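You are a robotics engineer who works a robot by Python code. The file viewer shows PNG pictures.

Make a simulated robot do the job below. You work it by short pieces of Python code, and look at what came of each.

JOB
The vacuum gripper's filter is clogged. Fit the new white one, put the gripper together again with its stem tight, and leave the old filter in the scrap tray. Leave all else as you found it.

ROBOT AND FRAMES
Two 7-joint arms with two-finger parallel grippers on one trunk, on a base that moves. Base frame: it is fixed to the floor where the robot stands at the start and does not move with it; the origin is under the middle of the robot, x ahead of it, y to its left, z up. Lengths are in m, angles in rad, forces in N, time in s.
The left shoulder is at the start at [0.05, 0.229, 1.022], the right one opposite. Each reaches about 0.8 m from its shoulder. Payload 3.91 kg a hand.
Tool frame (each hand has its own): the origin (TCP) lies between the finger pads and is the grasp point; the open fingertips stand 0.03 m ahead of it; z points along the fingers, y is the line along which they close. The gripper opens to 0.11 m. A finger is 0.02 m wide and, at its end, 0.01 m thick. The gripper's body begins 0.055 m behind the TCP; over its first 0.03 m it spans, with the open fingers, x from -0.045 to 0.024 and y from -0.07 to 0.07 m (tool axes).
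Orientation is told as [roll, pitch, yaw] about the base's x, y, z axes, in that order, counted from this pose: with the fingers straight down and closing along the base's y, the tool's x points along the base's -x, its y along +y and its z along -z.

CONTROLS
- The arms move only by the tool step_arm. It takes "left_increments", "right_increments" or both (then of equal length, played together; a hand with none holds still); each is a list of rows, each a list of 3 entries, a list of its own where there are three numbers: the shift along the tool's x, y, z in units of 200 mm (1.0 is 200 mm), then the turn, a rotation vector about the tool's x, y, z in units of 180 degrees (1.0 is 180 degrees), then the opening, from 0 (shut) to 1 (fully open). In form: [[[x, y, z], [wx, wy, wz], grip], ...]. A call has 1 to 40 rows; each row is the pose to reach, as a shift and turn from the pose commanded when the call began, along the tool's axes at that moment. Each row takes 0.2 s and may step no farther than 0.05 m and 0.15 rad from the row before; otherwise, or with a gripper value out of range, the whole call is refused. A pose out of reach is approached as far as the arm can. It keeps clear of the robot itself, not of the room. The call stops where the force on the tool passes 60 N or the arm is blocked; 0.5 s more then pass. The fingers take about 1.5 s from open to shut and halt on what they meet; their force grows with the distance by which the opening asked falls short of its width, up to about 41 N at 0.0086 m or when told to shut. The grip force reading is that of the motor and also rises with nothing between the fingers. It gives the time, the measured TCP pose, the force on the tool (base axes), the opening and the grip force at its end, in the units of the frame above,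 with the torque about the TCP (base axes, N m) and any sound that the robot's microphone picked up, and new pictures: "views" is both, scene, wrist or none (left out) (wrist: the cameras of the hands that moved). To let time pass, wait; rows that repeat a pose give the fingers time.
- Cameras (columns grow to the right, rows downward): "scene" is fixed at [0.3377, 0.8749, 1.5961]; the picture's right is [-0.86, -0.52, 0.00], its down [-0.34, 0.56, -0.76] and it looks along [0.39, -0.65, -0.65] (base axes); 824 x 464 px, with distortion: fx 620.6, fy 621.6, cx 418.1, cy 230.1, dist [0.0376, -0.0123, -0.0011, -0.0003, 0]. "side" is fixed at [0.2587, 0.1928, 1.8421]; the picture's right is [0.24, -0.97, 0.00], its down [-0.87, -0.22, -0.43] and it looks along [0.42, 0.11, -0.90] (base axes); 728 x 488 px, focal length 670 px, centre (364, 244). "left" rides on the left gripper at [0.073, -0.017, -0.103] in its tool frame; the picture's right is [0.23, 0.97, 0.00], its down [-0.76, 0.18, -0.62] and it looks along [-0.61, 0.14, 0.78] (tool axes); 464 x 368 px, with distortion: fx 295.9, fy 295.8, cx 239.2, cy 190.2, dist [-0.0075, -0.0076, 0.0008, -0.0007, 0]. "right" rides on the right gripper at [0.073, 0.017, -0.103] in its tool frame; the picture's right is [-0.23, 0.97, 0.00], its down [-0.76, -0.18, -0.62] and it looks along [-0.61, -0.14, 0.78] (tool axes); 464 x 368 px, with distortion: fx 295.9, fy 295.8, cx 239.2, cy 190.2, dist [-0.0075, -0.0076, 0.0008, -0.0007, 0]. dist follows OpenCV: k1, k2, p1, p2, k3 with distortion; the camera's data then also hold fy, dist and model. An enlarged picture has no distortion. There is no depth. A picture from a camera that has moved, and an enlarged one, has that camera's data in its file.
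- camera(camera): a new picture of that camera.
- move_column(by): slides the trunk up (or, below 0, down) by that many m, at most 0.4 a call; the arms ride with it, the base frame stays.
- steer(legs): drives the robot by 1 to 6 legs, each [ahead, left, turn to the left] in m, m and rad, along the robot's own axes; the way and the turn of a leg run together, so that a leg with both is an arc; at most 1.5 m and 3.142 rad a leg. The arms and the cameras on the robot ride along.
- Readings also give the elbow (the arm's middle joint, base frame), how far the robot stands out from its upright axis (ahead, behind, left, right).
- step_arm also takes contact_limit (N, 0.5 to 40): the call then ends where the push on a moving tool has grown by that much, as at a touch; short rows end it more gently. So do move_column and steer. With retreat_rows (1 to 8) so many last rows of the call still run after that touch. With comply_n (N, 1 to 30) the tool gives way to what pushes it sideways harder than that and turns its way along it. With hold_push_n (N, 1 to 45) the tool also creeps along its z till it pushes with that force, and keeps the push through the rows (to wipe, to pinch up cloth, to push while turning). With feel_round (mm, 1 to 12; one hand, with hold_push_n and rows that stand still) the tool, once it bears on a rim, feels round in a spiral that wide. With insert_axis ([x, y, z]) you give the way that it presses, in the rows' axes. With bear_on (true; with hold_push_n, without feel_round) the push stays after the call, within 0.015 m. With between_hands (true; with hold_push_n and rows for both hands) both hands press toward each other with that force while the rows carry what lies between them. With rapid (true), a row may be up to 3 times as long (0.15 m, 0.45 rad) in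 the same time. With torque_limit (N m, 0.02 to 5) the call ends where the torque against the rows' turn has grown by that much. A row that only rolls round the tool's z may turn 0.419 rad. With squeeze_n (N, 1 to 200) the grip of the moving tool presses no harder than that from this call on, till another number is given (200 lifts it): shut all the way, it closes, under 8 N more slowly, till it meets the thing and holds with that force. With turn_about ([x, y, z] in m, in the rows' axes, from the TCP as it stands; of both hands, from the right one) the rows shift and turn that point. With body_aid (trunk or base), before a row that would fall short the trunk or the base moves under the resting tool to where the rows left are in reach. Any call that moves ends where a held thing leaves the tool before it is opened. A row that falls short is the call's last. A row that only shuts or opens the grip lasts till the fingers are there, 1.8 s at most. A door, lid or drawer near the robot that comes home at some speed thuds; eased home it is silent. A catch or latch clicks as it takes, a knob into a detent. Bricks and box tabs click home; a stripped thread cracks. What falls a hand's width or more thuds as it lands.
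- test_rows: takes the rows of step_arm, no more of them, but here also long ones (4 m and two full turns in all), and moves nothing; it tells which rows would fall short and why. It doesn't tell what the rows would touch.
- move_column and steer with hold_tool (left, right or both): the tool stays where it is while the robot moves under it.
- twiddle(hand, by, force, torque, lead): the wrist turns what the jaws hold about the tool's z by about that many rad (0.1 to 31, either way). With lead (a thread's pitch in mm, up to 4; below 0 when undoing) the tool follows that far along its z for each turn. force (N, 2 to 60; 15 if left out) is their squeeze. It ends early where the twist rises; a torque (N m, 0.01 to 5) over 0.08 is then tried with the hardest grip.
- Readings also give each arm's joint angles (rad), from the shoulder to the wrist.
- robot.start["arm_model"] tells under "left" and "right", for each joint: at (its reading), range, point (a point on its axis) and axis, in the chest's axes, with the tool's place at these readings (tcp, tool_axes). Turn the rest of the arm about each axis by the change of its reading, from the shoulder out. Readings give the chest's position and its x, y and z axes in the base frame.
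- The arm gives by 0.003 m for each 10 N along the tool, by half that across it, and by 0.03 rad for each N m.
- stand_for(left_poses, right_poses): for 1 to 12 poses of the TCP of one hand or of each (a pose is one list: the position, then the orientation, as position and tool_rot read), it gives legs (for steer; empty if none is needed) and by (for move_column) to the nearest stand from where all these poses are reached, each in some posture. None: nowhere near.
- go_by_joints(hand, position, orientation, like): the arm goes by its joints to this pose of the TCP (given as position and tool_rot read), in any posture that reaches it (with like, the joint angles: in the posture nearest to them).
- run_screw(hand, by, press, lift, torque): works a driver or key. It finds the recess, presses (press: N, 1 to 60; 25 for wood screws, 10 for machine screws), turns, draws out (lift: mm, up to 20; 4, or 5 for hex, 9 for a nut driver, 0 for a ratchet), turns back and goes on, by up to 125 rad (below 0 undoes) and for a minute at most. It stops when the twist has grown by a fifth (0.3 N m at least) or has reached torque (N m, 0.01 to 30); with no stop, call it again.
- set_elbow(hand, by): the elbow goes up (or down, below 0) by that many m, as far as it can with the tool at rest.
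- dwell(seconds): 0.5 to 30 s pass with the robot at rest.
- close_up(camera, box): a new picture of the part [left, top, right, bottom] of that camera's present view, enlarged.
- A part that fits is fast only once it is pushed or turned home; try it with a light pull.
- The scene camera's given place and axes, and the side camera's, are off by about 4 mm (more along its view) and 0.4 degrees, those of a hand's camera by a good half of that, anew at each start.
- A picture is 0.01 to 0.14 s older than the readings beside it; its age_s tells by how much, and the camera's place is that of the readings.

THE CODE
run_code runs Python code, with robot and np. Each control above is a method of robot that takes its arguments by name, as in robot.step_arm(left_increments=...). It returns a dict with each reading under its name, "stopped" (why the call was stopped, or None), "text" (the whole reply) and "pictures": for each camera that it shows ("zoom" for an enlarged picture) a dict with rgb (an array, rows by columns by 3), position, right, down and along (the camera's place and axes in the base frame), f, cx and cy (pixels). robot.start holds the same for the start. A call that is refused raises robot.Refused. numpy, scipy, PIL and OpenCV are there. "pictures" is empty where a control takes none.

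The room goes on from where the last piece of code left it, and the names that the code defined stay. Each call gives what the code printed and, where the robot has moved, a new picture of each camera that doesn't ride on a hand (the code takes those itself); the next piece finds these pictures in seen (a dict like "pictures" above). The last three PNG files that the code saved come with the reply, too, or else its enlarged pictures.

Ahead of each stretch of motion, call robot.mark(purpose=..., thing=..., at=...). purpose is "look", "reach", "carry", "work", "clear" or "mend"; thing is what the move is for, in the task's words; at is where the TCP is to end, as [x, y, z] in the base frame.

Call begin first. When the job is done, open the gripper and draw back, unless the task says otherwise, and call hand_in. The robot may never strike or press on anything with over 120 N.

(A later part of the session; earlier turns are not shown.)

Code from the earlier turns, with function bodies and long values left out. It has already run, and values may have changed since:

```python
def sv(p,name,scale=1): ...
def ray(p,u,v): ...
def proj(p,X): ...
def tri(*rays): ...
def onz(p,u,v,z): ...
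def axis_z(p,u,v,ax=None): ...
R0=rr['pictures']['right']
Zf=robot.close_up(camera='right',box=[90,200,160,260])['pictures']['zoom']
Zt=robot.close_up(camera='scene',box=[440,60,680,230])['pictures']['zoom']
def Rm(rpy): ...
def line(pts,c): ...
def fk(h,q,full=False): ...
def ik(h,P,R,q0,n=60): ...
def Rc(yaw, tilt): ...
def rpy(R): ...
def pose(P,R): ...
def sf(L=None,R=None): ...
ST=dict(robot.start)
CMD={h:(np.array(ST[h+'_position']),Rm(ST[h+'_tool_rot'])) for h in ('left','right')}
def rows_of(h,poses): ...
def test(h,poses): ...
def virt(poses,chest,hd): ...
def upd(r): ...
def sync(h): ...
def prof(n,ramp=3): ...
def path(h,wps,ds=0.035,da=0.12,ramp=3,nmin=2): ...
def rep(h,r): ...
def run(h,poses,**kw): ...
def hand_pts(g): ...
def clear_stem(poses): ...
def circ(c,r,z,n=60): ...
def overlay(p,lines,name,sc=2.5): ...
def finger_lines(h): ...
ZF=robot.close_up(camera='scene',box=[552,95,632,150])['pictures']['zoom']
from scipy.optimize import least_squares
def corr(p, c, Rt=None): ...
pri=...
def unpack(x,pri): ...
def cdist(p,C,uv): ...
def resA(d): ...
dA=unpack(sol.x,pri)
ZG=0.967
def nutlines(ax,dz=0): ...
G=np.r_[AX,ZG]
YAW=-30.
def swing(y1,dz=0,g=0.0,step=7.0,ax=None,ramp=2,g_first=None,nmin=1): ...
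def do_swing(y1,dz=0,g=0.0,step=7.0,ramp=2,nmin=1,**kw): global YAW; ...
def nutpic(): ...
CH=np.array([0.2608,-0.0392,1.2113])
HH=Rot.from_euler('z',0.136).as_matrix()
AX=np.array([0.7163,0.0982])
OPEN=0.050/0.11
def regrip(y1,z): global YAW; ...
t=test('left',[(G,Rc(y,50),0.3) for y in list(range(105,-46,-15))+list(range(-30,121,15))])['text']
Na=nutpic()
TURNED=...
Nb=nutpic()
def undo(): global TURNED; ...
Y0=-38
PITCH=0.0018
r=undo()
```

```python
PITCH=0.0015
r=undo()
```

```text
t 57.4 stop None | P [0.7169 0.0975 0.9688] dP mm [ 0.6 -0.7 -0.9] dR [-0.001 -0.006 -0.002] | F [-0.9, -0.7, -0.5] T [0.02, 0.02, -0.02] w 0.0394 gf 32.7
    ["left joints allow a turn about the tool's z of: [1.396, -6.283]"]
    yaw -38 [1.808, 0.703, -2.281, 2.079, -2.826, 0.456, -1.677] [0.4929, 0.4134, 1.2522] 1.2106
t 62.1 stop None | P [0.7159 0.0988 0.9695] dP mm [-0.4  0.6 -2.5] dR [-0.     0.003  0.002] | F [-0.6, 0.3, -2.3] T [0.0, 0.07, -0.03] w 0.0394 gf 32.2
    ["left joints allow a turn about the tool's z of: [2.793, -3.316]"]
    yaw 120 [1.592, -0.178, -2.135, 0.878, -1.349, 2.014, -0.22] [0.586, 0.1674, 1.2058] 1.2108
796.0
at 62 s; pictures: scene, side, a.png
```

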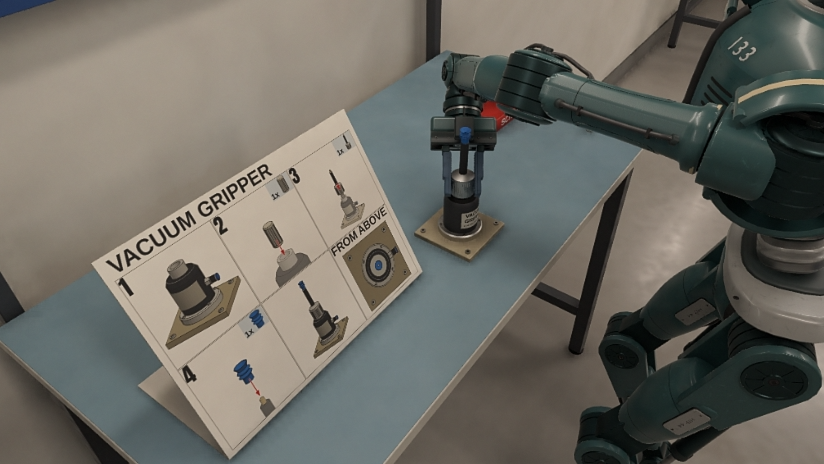

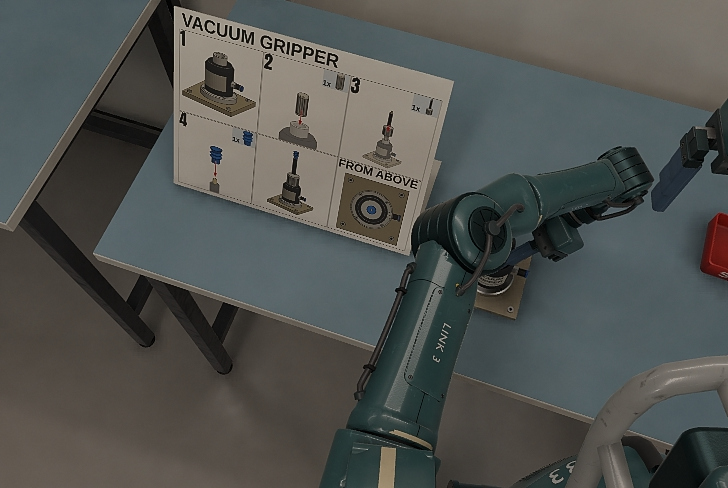

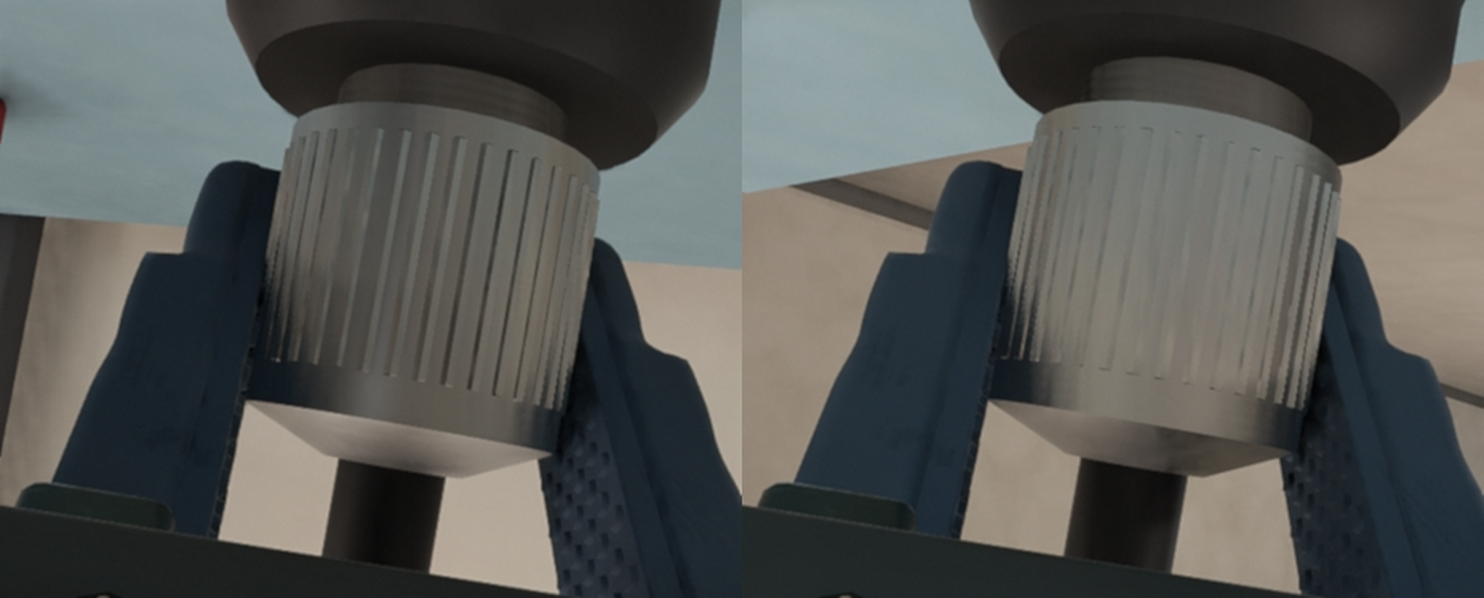

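```python
def undo(pull=0.0024):
    global TURNED,Na,Nb
    robot.mark(purpose='work',thing="stem (unscrew)",at=[AX[0],AX[1],ZG+PITCH*(TURNED+158)/360])
    r=regrip(Y0,ZG+PITCH*TURNED/360)
    Na=nutpic()
    if not r['stopped'] and np.linalg.norm(r['left_ft_force'])<10:
        r=do_swing(120,dz=PITCH*(120-Y0)/360+pull,step=8.2); TURNED+=YAW-Y0
    Nb=nutpic(); sv(np.hstack([Na['rgb'],Nb['rgb']]),'a.png',1.6); print(TURNED); return r
r=undo()
```

```text
t 68.4 stop None | P [0.7151 0.0983 0.9688] dP mm [-1.2  0.1 -1.5] dR [ 0.001 -0.001 -0.003] | F [-1.5, 0.2, -0.4] T [-0.01, 0.0, 0.0] w 0.0386 gf 32.7
    ["left joints allow a turn about the tool's z of: [1.396, -6.283]"]
    yaw -38 [1.82, 0.702, -2.293, 2.082, -2.826, 0.45, -1.669] [0.4949, 0.4123, 1.2553] 1.2096
t 73.0 stop None | P [0.7152 0.097  0.97  ] dP mm [-1.1 -1.2 -3.4] dR [-0.003  0.    -0.   ] | F [2.4, -1.7, -7.9] T [-0.08, 0.12, -0.04] w 0.0386 gf 32.1
    ["left joints allow a turn about the tool's z of: [2.793, -3.316]"]
    yaw 120 [1.592, -0.173, -2.115, 0.892, -1.363, 2.019, -0.211] [0.5879, 0.1648, 1.204] 1.2094
954.0
at 73 s; pictures: scene, side, a.png
```

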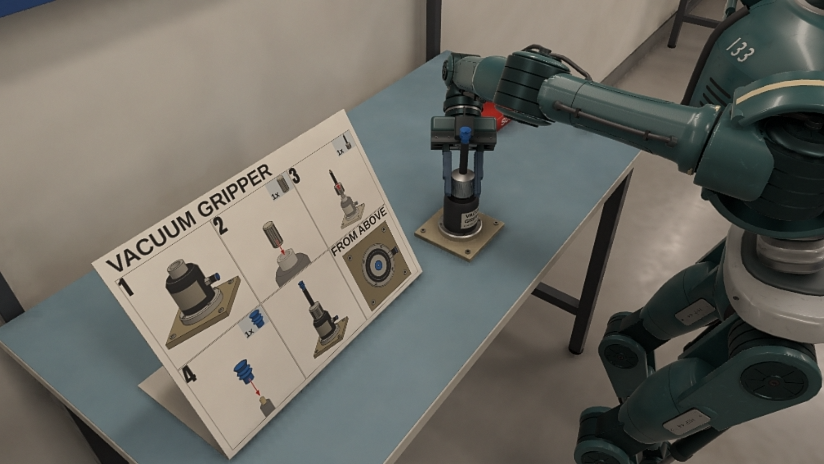

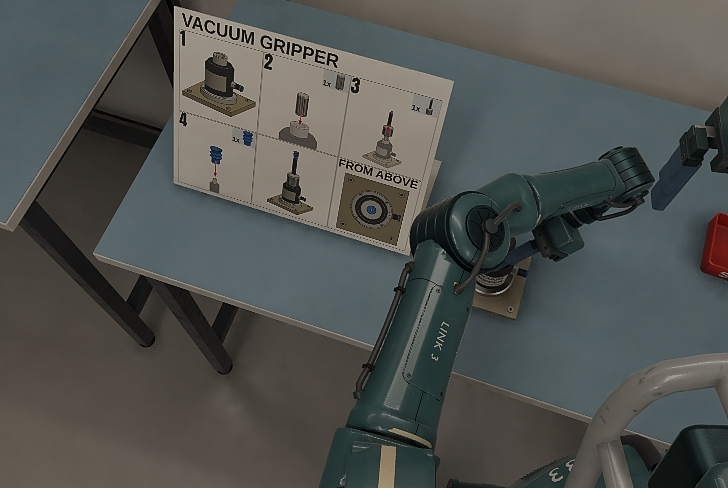

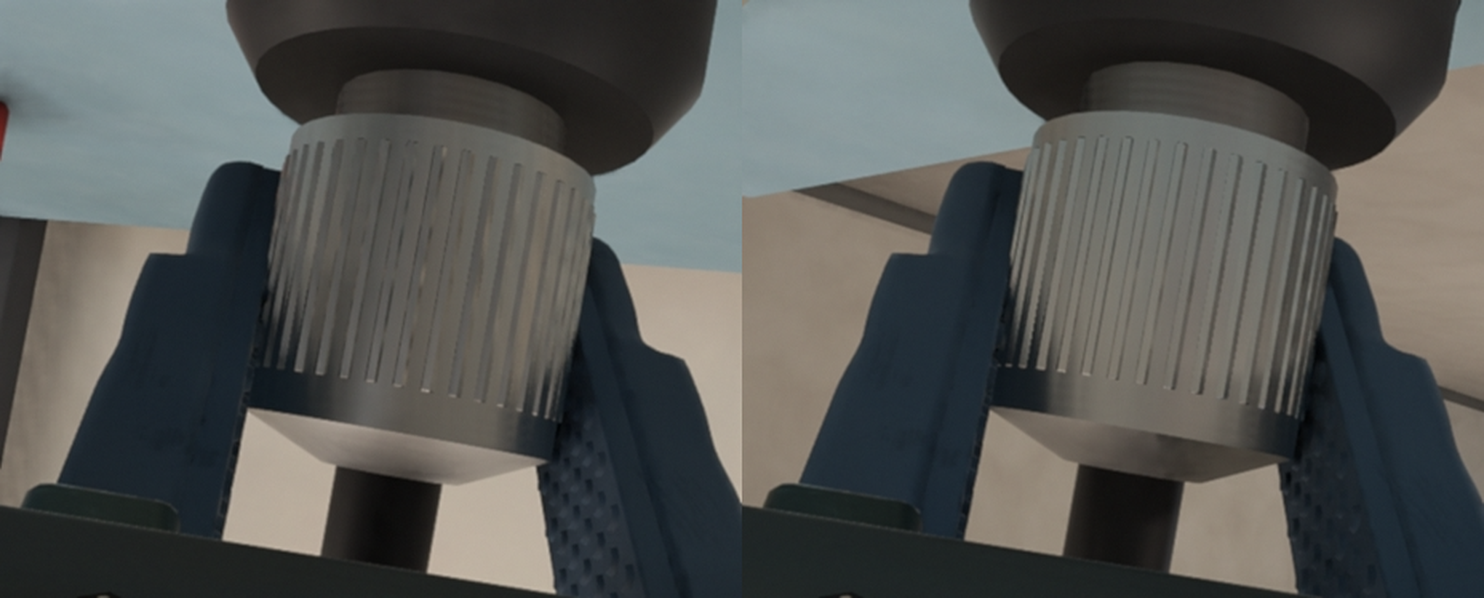

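```python
r=undo(0.002)
```

```text
t 80.2 stop None | P [0.7163 0.0982 0.9713] dP mm [0.  0.  0.3] dR [ 0.002 -0.002 -0.005] | F [1.1, -1.0, 2.3] T [0.01, 0.01, 0.03] w 0.0392 gf 32.1
    ["left joints allow a turn about the tool's z of: [1.396, -6.283]"]
    yaw -38 [1.847, 0.688, -2.314, 2.086, -2.836, 0.447, -1.635] [0.4967, 0.4134, 1.2622] 1.2078
t 84.8 stop None | P [0.7159 0.0976 0.9721] dP mm [-0.4 -0.6 -1.5] dR [-0.    -0.001 -0.005] | F [-0.4, -0.4, -0.3] T [0.0, 0.02, 0.05] w 0.0392 gf 32.2
    ["left joints allow a turn about the tool's z of: [2.793, -3.316]"]
    yaw 120 [1.602, -0.18, -2.143, 0.888, -1.339, 2.011, -0.218] [0.5881, 0.1642, 1.2075] 1.2103
1112.0
at 85 s; pictures: scene, side, a.png
```

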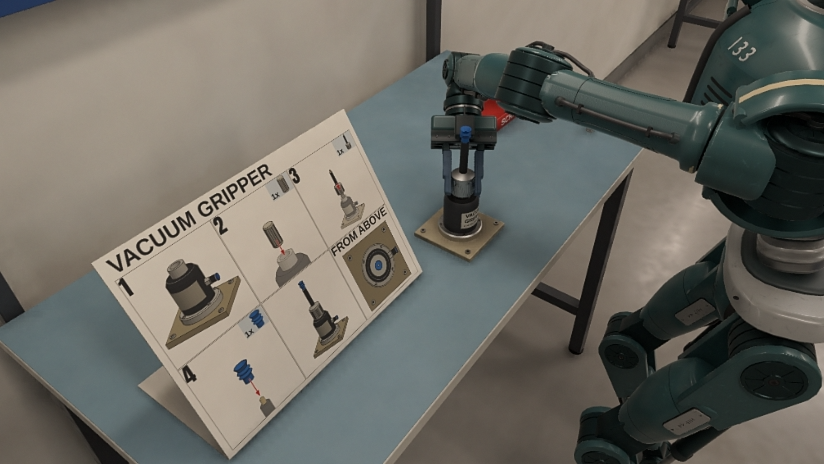

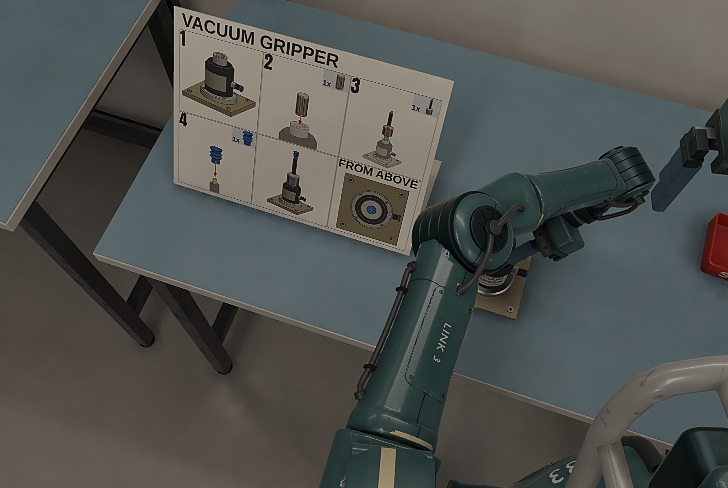

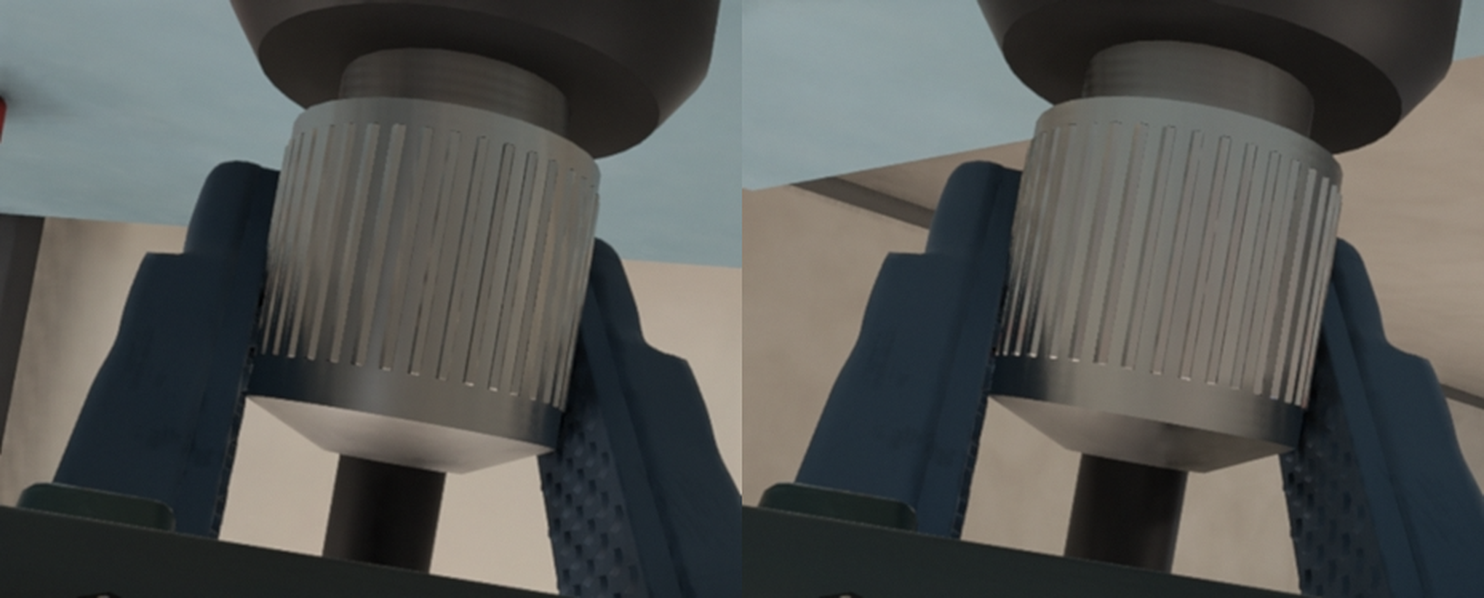

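```python
ZFREE=CMD['left'][0][2]; NFREE=Nb; NENG=Na; CFREE=CMD['left']
pp=[(np.r_[AX,ZFREE+d],Rc(120,50),0.0) for d in (0.002,0.004,0.007,0.011,0.016,0.021,0.026,0.031,0.036,0.04)]
t=test('left',pp)['text']; print(t)
if 'every' in t:
    robot.mark(purpose='carry',thing="stem",at=pp[-1][0].tolist())
    r=run('left',pp,contact_limit=6,views='wrist'); print(r['left_joint angles'],r['chest position'])
    L3=r['pictures']['left']; sv(L3,'a.png',2.5); PL3=np.array(ST['left_position']);RL3=Rm(ST['left_tool_rot'])
    ZS3=robot.close_up(camera='scene',box=[425,145,505,225])['pictures']['zoom']; sv(ZS3,'b.png',1.5)
```

```text
every row is in reach
t 87.3 stop None | P [0.7164 0.0979 1.0129] dP mm [ 0.1 -0.3 -0.7] dR [-0.    -0.001 -0.007] | F [-0.4, 0.9, 0.3] T [-0.03, -0.01, 0.03] w 0.0392 gf 31.9
    ["left joints allow a turn about the tool's z of: [2.793, -3.316]"]
[1.721, -0.173, -2.176, 0.948, -1.237, 2.026, -0.227] [0.2617, -0.0393, 1.2097]
at 87 s; pictures: scene, side, a.png, b.png
```

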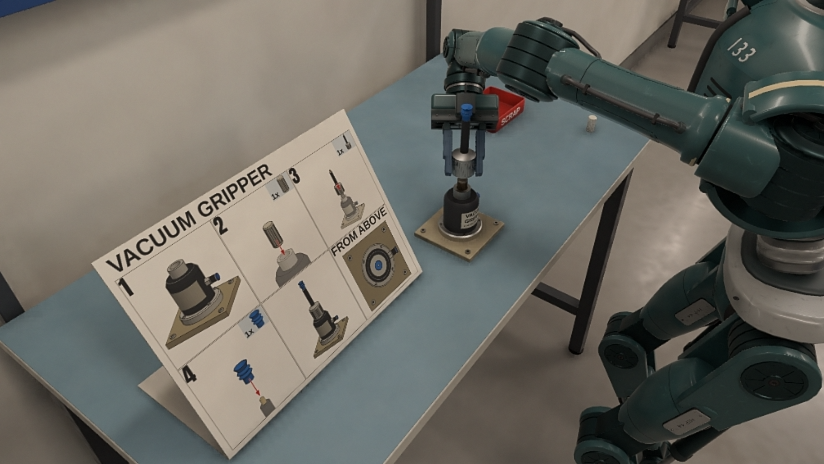

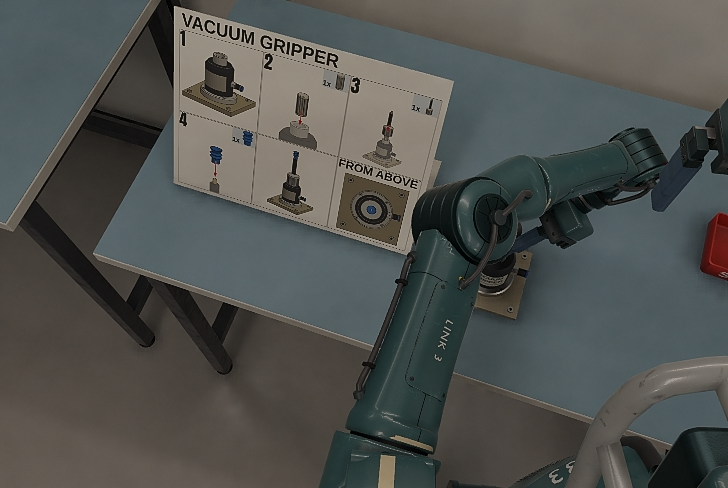

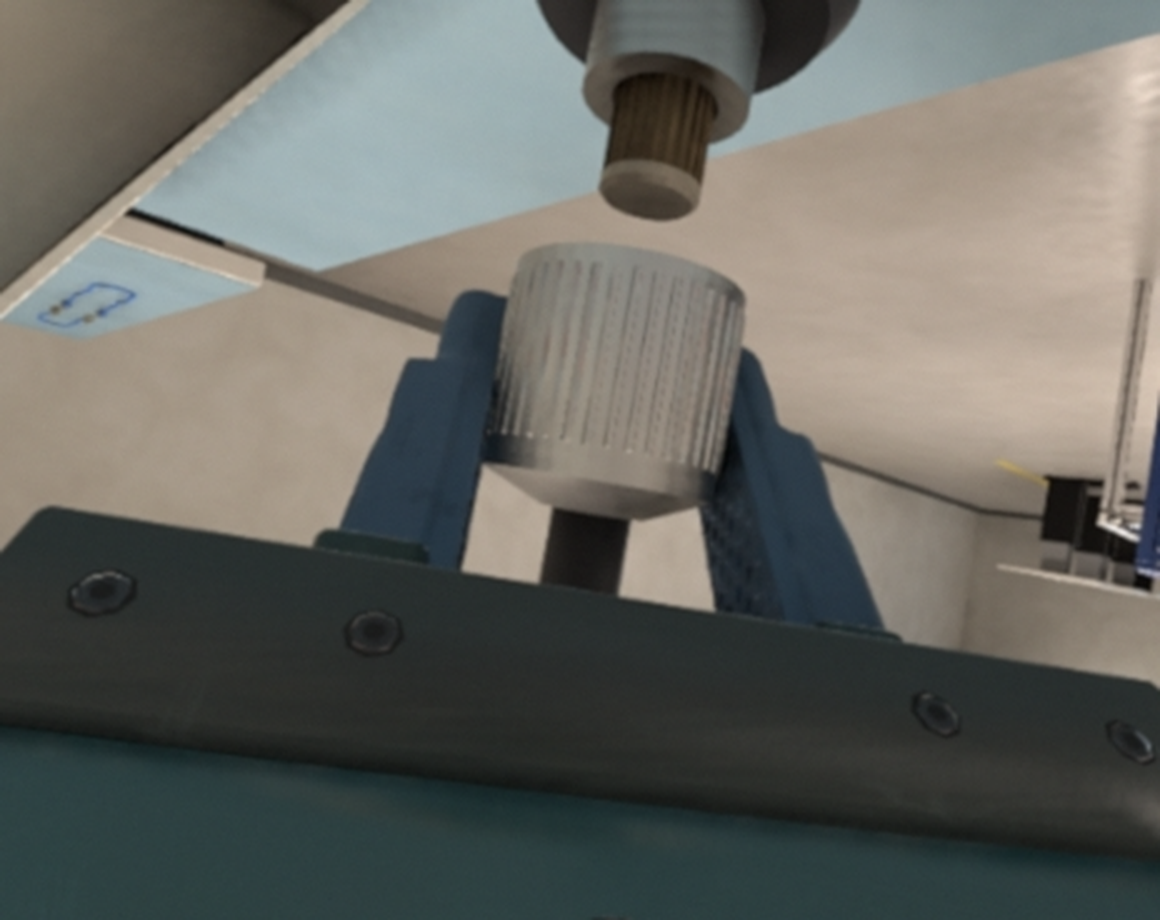

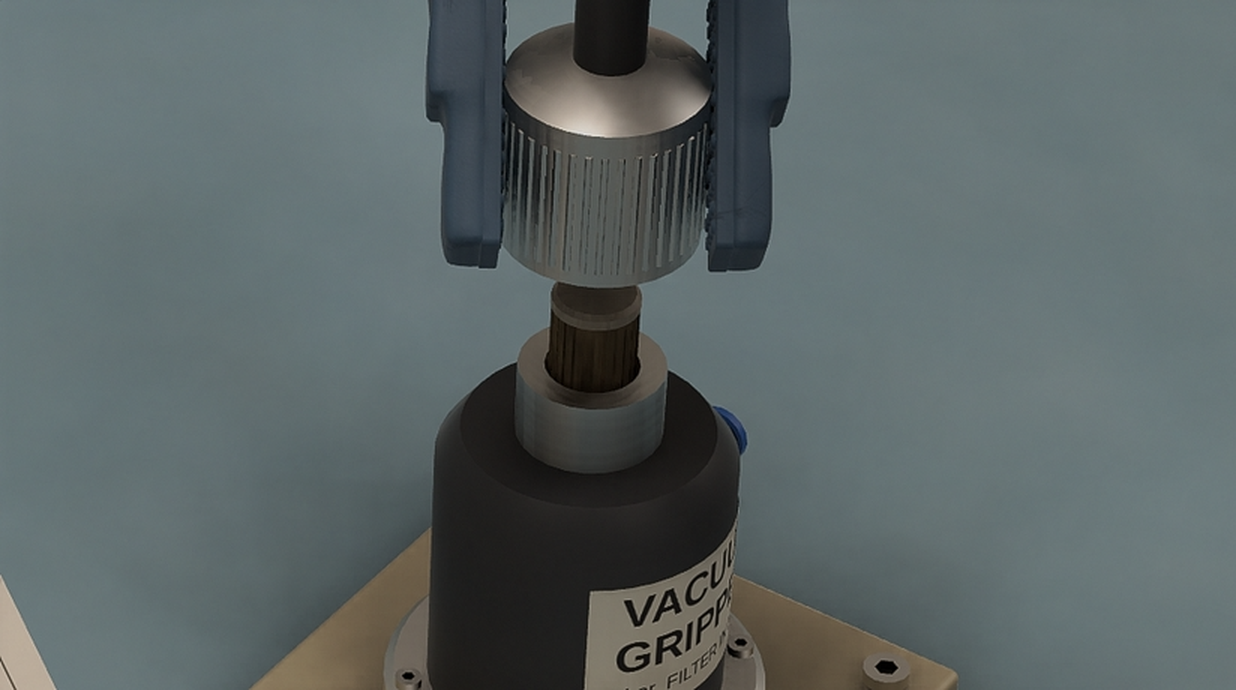

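```python
p=corr(ZS3,dA['sc']); ax=dA['ax']
for k,pts in {'filter top':[(551,295),(642,298)],'neck top':[(517,362),(667,368)],'hole':[(545,362),(641,367)],'neck base':[(515,424),(664,431)]}.items():
    print(k,[axis_z(p,u/1.5,v/1.5,ax) for u,v in pts])
ZT=0.852
p=corr(ZF,dA['sc']); b=onz(p,594/1.5,437/1.5,ZT); print('new filter',b,[axis_z(p,u/1.5,v/1.5,b[:2]) for u,v in [(574,277),(677,289),(626,278)]])
print(tri(ray(p,626/1.5,278/1.5),ray(Zf,318/1.5,327/1.5)))
p=corr(Zt,dA['sc']); TC=np.array([onz(p,uv[0]/1.3,uv[1]/1.3,ZT+0.03) for uv in [(182,163),(291,91),(414,134),(307,215)]]); print(TC,TC.mean(0))
ZL3=robot.close_up(camera='left',box=[200,0,330,103])['pictures']['zoom']; sv(ZL3,'a.png',2)
Rr1=robot.camera(camera='right')['pictures']['right']; sv(Rr1,'b.png',2.5); PR1=np.array(ST['right_position']);RR1=Rm(ST['right_tool_rot'])
q=np.array(ST['left_joint angles'])
for P,y in (([0.66,0.36,1.02],80),([0.62,0.33,1.0],90),([0.64,0.40,1.02],60)):
    q,e,pts=ik('left',HH.T@(np.array(P)-CH),HH.T@Rc(y,50),q); print(P,y,round(e,4),q.round(2),(pts[[3,5]]@HH.T+CH).round(2).tolist())
```

```text
filter top [(np.float64(0.9673), 0.009), (np.float64(0.9678), -0.009)]
neck top [(np.float64(0.9505), 0.0151), (np.float64(0.951), -0.0149)]
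hole [(np.float64(0.9507), 0.0095), (np.float64(0.9508), -0.0097)]
neck base [(np.float64(0.9349), 0.0149), (np.float64(0.9352), -0.0152)]
new filter [ 0.631  -0.3603  0.852 ] [(np.float64(0.8832), 0.0091), (np.float64(0.884), -0.0087), (np.float64(0.8846), 0.0002)]
(array([ 0.629 , -0.357 ,  0.8836]), [0.003, 0.003])
[[ 0.9082 -0.2528  0.882 ]
 [ 0.8913 -0.3777  0.882 ]
 [ 0.7953 -0.3664  0.882 ]
 [ 0.8105 -0.2364  0.882 ]] [ 0.8513 -0.3083  0.882 ]
[0.66, 0.36, 1.02] 80 0.0 [ 1.89  0.79 -2.21  2.   -2.09  1.79 -0.68] [[0.47, 0.43, 1.27], [0.63, 0.22, 1.14]]
[0.62, 0.33, 1.0] 90 0.0 [ 1.89  0.68 -2.26  2.04 -1.9   1.84 -0.38] [[0.49, 0.41, 1.28], [0.62, 0.18, 1.12]]
[0.64, 0.4, 1.02] 60 0.0 [ 1.7   1.18 -1.98  2.22 -2.5   1.69 -1.13] [[0.37, 0.49, 1.22], [0.57, 0.27, 1.14]]
at 87 s; pictures: a.png, b.png
```

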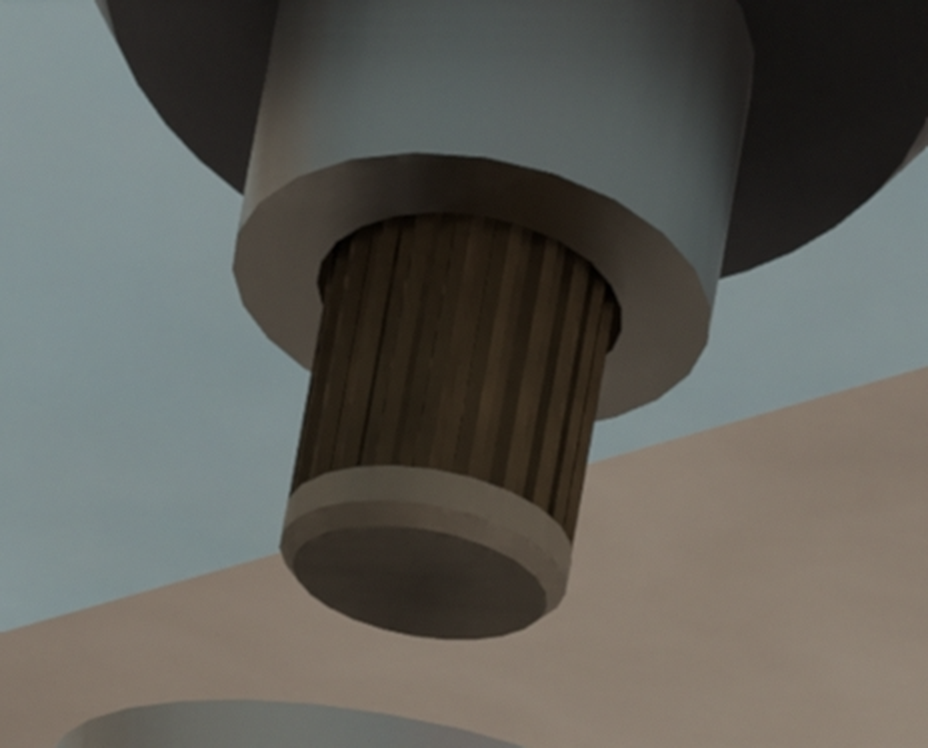

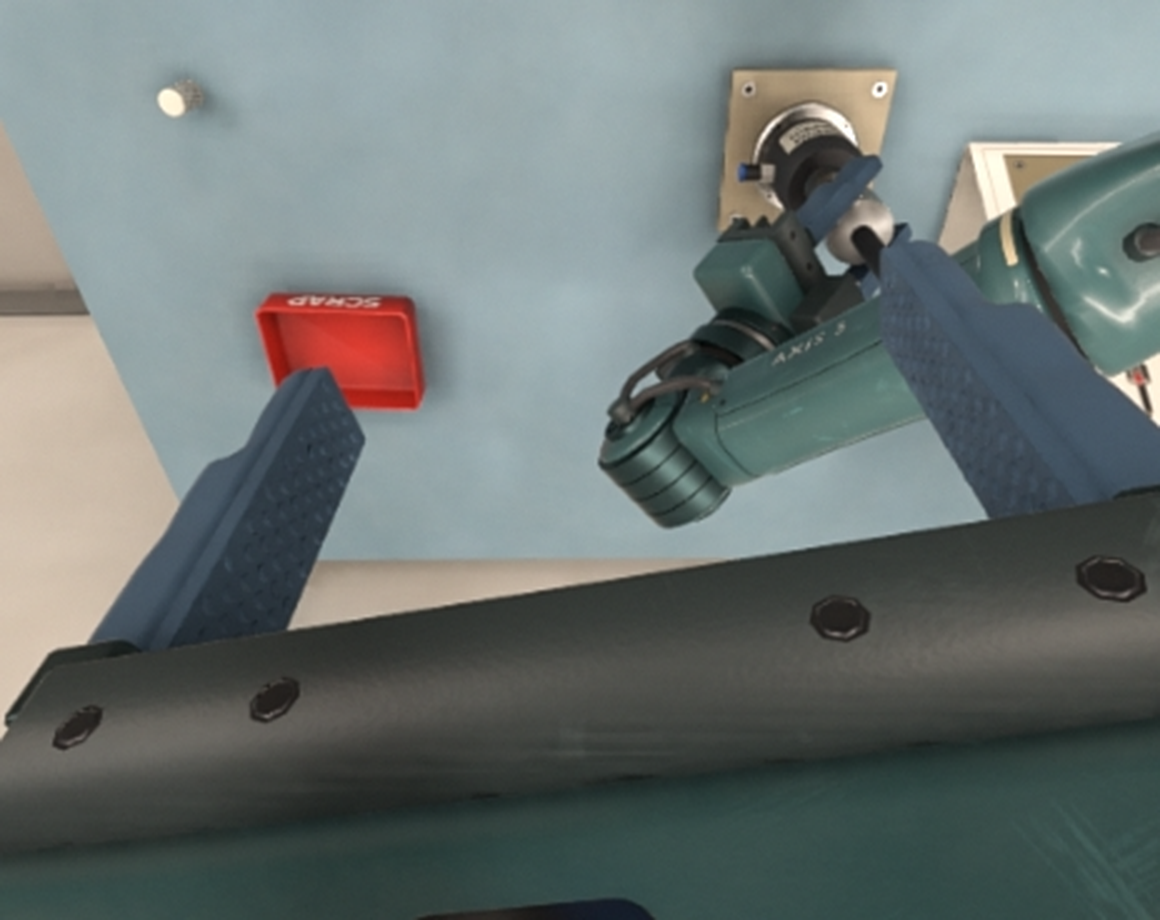

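```python
PARK=np.array([0.59,0.36,0.98])
pl=path('left',[([0.655,0.23,1.03],Rc(96,50),0.0),(PARK,Rc(72,50),0.0)])
RN=Rc(15,0); FO=0.034/0.11
AXR=np.array([0.7162,0.0977])
pr=path('right',[([0.70,0.075,1.11],Rc(14,0),0.4),(np.r_[AXR,1.012],RN,FO)])
t1=test('left',pl)['text']; print(t1)
if 'every' in t1:
    robot.mark(purpose='carry',thing="stem",at=PARK.tolist())
    r=run('left',pl); print(r['left_joint angles'],r['left_elbow'])
    t2=test('right',pr+[(np.r_[AXR,0.984],RN,FO)])['text']; print(t2)
    if 'every' in t2 and not r['stopped']:
        robot.mark(purpose='reach',thing="old filter",at=[*AXR,0.984])
        r=run('right',pr,views='wrist'); print(r['right_joint angles'],r['chest position'])
        Rr2=r['pictures']['right']; PR2=np.array(ST['right_position']);RR2=Rm(ST['right_tool_rot']); w2=ST['right_width']/2
        ZR2=robot.close_up(camera='right',box=[150,40,330,183])['pictures']['zoom']
        necklines=lambda ax:[(circ(ax,.015,.9507),'red'),(circ(ax,.009,.9675),'red')]
        overlay(ZR2,finger_lines('right')+necklines(dA['ax']),'a.png')
        ZS4=robot.close_up(camera='scene',box=[425,135,505,215])['pictures']['zoom']
        overlay(corr(ZS4,dA['sc']),finger_lines('right')+necklines(dA['ax']),'b.png',1.5)
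```

```text
every row is in reach
t 90.0 stop None | P [0.5902 0.3592 0.9791] dP mm [ 0.2 -0.8 -0.9] dR [-0.001 -0.006 -0.004] | F [-0.1, 1.1, -0.4] T [0.0, -0.03, -0.03] w 0.0392 gf 32.1
    ["left joints allow a turn about the tool's z of: [2.443, -3.84]"]
[1.997, 0.84, -2.499, 2.295, -2.244, 1.686, -0.499] [0.4501, 0.4439, 1.2833]
every row is in reach
t 93.3 stop None | P [0.7158 0.0967 1.0122] dP mm [-0.4 -1.   0.2] dR [-0.003  0.002 -0.004] | F [0.0, -0.2, 0.3] T [-0.03, 0.01, 0.01] w 0.0339 gf 0.0
    ["right joints allow a turn about the tool's z of: [5.411, -0.873]"]
[1.782, -0.047, -1.892, 1.251, -1.258, 1.335, -2.039] [0.2603, -0.0388, 1.2086]
at 93 s; pictures: scene, side, a.png, b.png
```

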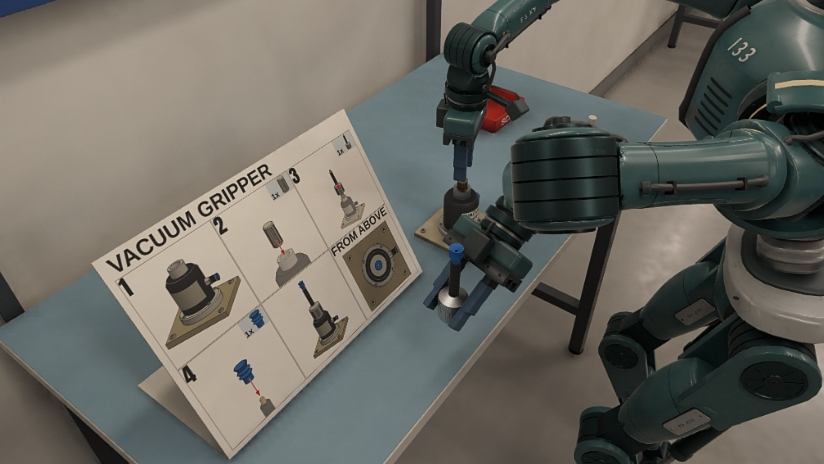

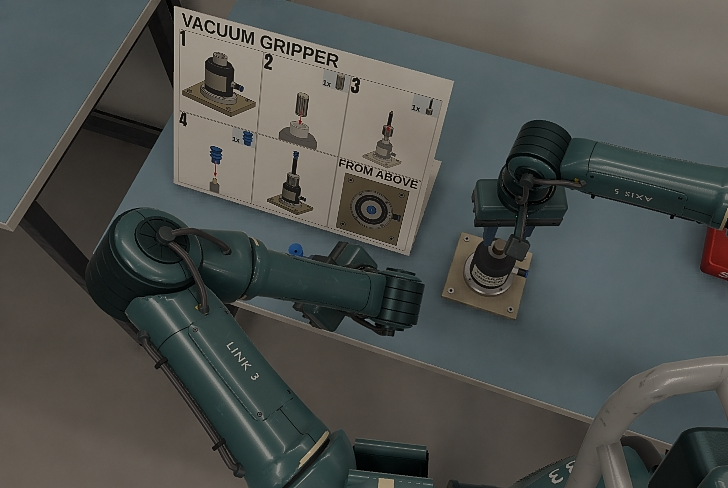

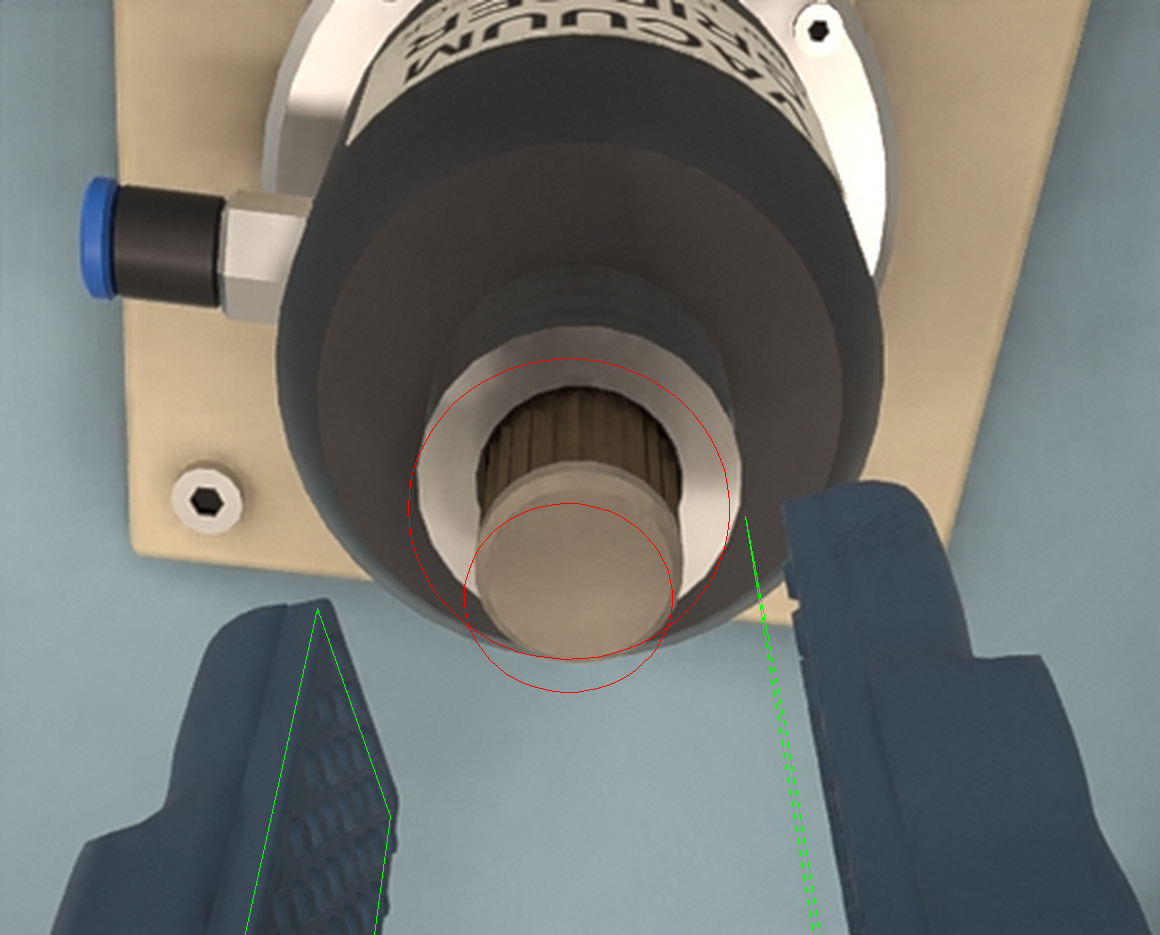

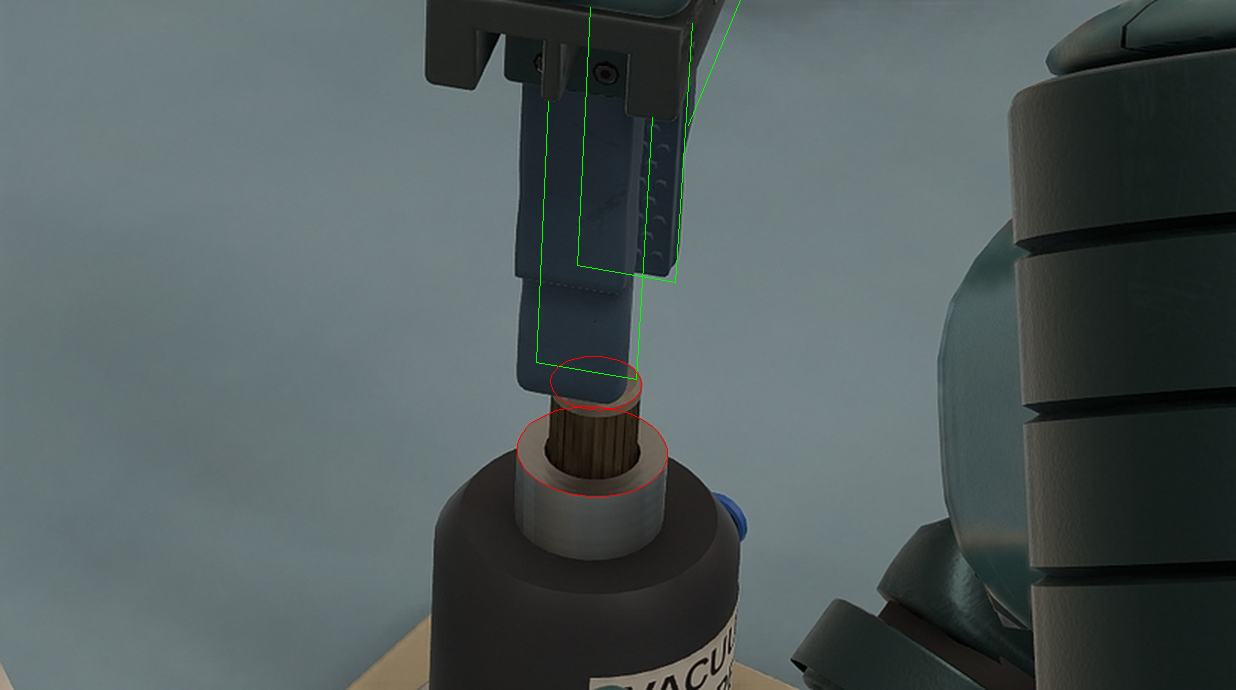

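```python
PR0=np.array(robot.start['right_position']);RR0=Rm(robot.start['right_tool_rot'])
priB=dict(pri); priB.update({'rc':(np.zeros(6),[.0022]*3+[.004]*3),'nf':(np.array([.631,-.36,.852]),[.02,.02,.01]),'fl':(np.array([.033]),[.002]),'zn':(np.array([.9507,.9685]),[.003]*2)})
for k in ('n0','n1','n2','nl1'): priB[k]=(np.zeros(6),[.0006]*3+[.002]*3)
def resB(d):
    d2=dict(d); out=resA(d2); ax=d['ax'];z=d['z'];tx,tz,tw=d['tip'];sx,y1,y2,sz=d['scr']
    def add(p,X,uv,sc,sig): out.extend(((proj(p,np.array(X))*sc-np.array(uv))/sig).ravel())
    def addc(p,rad,zz,uv,sc,sig): out.extend(cdist(p,circ(ax,rad,zz,240),np.array(uv)/sc)*sc/sig)
    scr=[np.r_[ax+d['pl'][0]*np.array([np.cos(d['pl'][1]+k*np.pi/2),np.sin(d['pl'][1]+k*np.pi/2)]),z[4]] for k in range(4)]
    top=d['nf']+[0,0,d['fl'][0]]
    p=corr(Rr1,d['rc'],RR1); T=lambda X:PR1+np.array(X)@RR1.T; w=.055+tw
    add(p,T([[sx,-y1,-sz],[sx,-y2,-sz],[sx,y2,-sz],[sx,y1,-sz]]),[(77,727),(274,699),(840,618),(1111,579)],2.5,2)
    add(p,T([[tx,-w,tz],[-tx,-w,tz],[tx,w,tz],[-tx,w,tz]]),[(327,368),(365,440),(880,252),(884,348)],2.5,2.5)
    p=corr(p,d['n1']); add(p,[scr[1],scr[0],top],[(748,89),(880,89),(172,102)],2.5,1.5)
    p=corr(ZR2,d['rc'],RR2); T=lambda X:PR2+np.array(X)@RR2.T; w=w2+tw
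    add(p,T([[tx,-w,tz],[-tx,-w,tz],[tx,w,tz]]),[(328,598),(399,800),(783,501)],2.5,3)
    p=corr(p,d['n2']); add(p,[scr[2],np.r_[ax,d['zn'][1]]],[(206,500),(579,577)],2.5,3); addc(p,.015,d['zn'][0],[(418,480),(741,480),(580,326),(470,367),(690,365)],2.5,2)
    p=corr(corr(R0,d['rc'],RR0),d['n0']); add(p,[scr[1]],[(678,406)],2,1.5)
    p=corr(corr(Zf,d['rc'],RR0),d['n0']); add(p,[top],[(312,326)],1.5,6)
    p=corr(ZF,d['sc']); add(p,[top,d['nf']],[(626,278),(594,439)],1.5,2)
    p=corr(ZS3,d['sc']); add(p,[np.r_[ax,d['zn'][0]],np.r_[ax,d['zn'][1]]],[(592,364),(596,293)],1.5,2)
    out.append((z[4]-0.0103-d['nf'][2])/0.001)
    return out
n=sum(len(v[0]) for v in priB.values())
sol=least_squares(lambda x:np.r_[resB(unpack(x,priB)),x],np.zeros(n))
dB=unpack(sol.x,priB); sd_=unpack(np.sqrt(np.diag(np.linalg.inv(sol.jac.T@sol.jac))),{k:(v[0]*0,v[1]) for k,v in priB.items()})
for k in dB: print(k,dB[k],sd_[k])
print(sol.cost,len(sol.fun),sol.fun[80:135].round(1))
overlay(corr(ZR2,dB['rc'],RR2),finger_lines('right')+necklines(PR2[:2]),'a.png')
```

```text
sc [-0.0025 -0.0018 -0.0013 -0.0011  0.0006  0.0034] [0.0013 0.0019 0.002  0.0014 0.0016 0.0018]
sd [ 0.0025 -0.002   0.001  -0.0045  0.0003  0.0014] [0.0023 0.0013 0.0024 0.0014 0.0019 0.0023]
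lc [0.0005 0.0006 0.0003 0.0001 0.0061 0.002 ] [0.0004 0.0003 0.0006 0.0015 0.0023 0.0023]
ax [0.7162 0.0976] [0.0004 0.0003]
z [1.062  0.9793 0.9739 0.9387 0.8626] [0.0005 0.0004 0.0004 0.0005 0.0007]
r [0.0088 0.0072 0.02   0.0201] [0.002  0.0002 0.0001 0.0002]
tip [0.0099 0.0299 0.0009] [0.0001 0.0005 0.0001]
rail [0.0229 0.0552 0.0553] [0.0003 0.0004 0.0004]
scr [0.0235 0.0458 0.0251 0.0645] [0.0003 0.0002 0.0001 0.0006]
pl [0.0679 2.2731] [0.0002 0.0032]
rc [ 0.0013 -0.0019 -0.0006  0.0017 -0.0076 -0.0048] [0.0003 0.0002 0.0006 0.0013 0.0018 0.0018]
nf [ 0.6303 -0.3579  0.8525] [0.0012 0.0014 0.0011]
fl [0.0329] [0.0005]
zn [0.9506 0.9686] [0.0006 0.0006]
n0 [ 0.0001  0.0001  0.0002  0.0007 -0.0013  0.0001] [0.0006 0.0006 0.0006 0.0017 0.0016 0.0017]
n1 [-0.0002 -0.     -0.0001 -0.0001  0.0014  0.    ] [0.0006 0.0006 0.0006 0.0014 0.0015 0.0018]
n2 [ 0.0011  0.0008  0.0002  0.0014 -0.0013  0.0002] [0.0005 0.0004 0.0005 0.0017 0.0017 0.0019]
nl1 [0. 0. 0. 0. 0. 0.] [0.0006 0.0006 0.0006 0.002  0.002  0.002 ]
51.48966426348632 207 [-0.6 -0.3  0.1 -0.2 -0.1 -0.1  0.4 -0.4 -0.6 -2.7  0.1 -1.2  0.5 -3.
 -1.5 -4.3  0.3 -0.1 -0.3 -0.3 -0.  -0.2  0.6  1.4  0.3  2.3 -0.6  2.3
 -0.1 -0.8  0.5 -0.3  0.5 -0.   0.2  0.2  0.8  0.8  0.8 -0.3 -0.1  0.4
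  0.1 -0.5 -0.   0.1  0.9  0.3 -0.2 -0.2 -0.6 -0.5 -0.3 -0.2  0.1]
at 93 s; pictures: a.png
```

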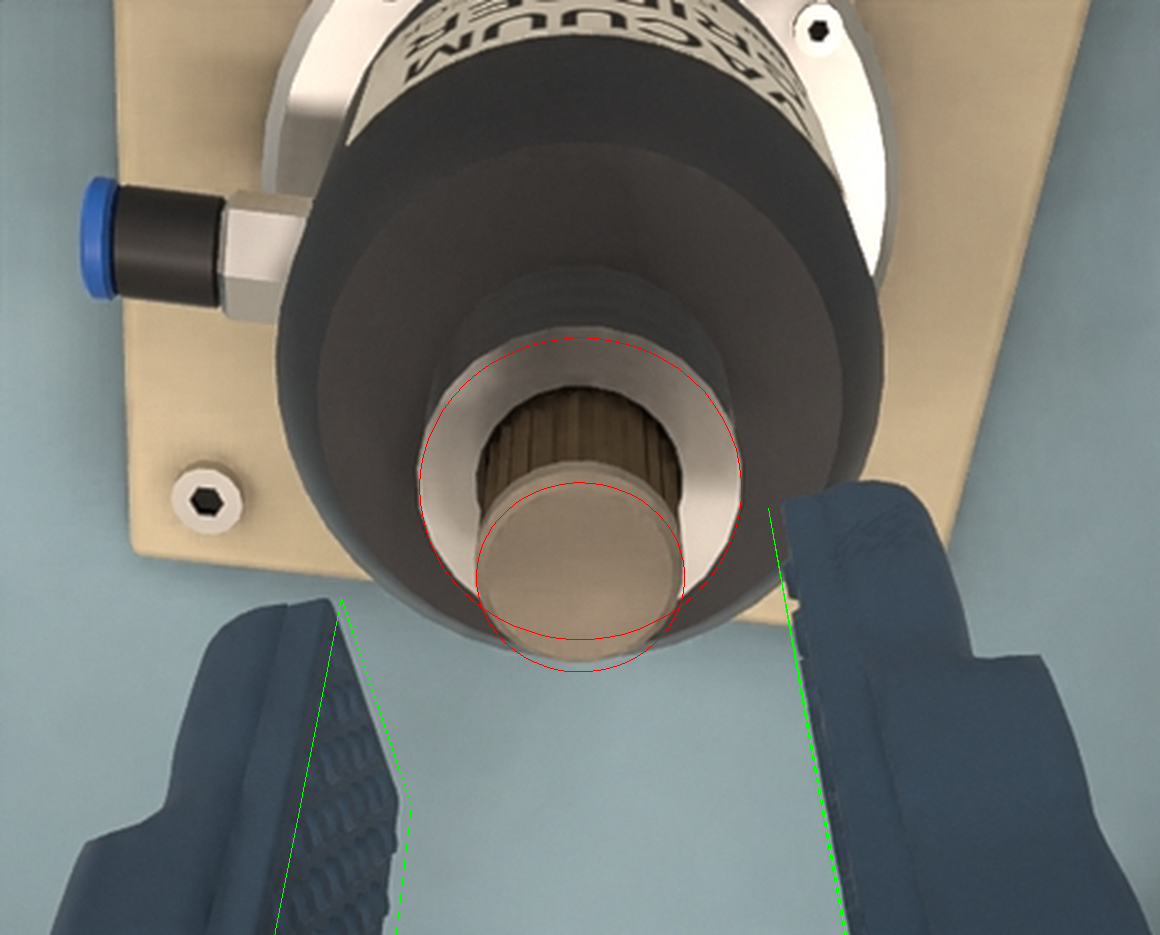

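```python
AXR=np.array([0.7157,0.0976]); ZN=0.9845
robot.mark(purpose='reach',thing="old filter",at=[*AXR,ZN])
pp=path('right',[(np.r_[AXR,ZN],RN,0.028/0.11)],ds=0.01,ramp=2)
r=run('right',pp+[(np.r_[AXR,ZN],RN,0.0)],squeeze_n=12)
def fpic(): return robot.close_up(camera='right',box=[180,95,300,190])['pictures']['zoom']
def spic(): return robot.close_up(camera='scene',box=[425,140,505,220])['pictures']['zoom']
FOLD=fpic(); SOLD=spic(); sv(FOLD,'a.png',2.5); sv(SOLD,'b.png',1.5); CN=CMD['right']
```

```text
t 95.5 stop None | P [0.7159 0.0961 0.9846] dP mm [ 0.2 -1.5  0.1] dR [-0.002  0.    -0.004] | F [0.4, -0.1, -0.4] T [-0.01, 0.0, 0.04] w 0.0171 gf 10.7
    ["right joints allow a turn about the tool's z of: [5.411, -0.873]"]
at 96 s; pictures: scene, side, a.png, b.png
```

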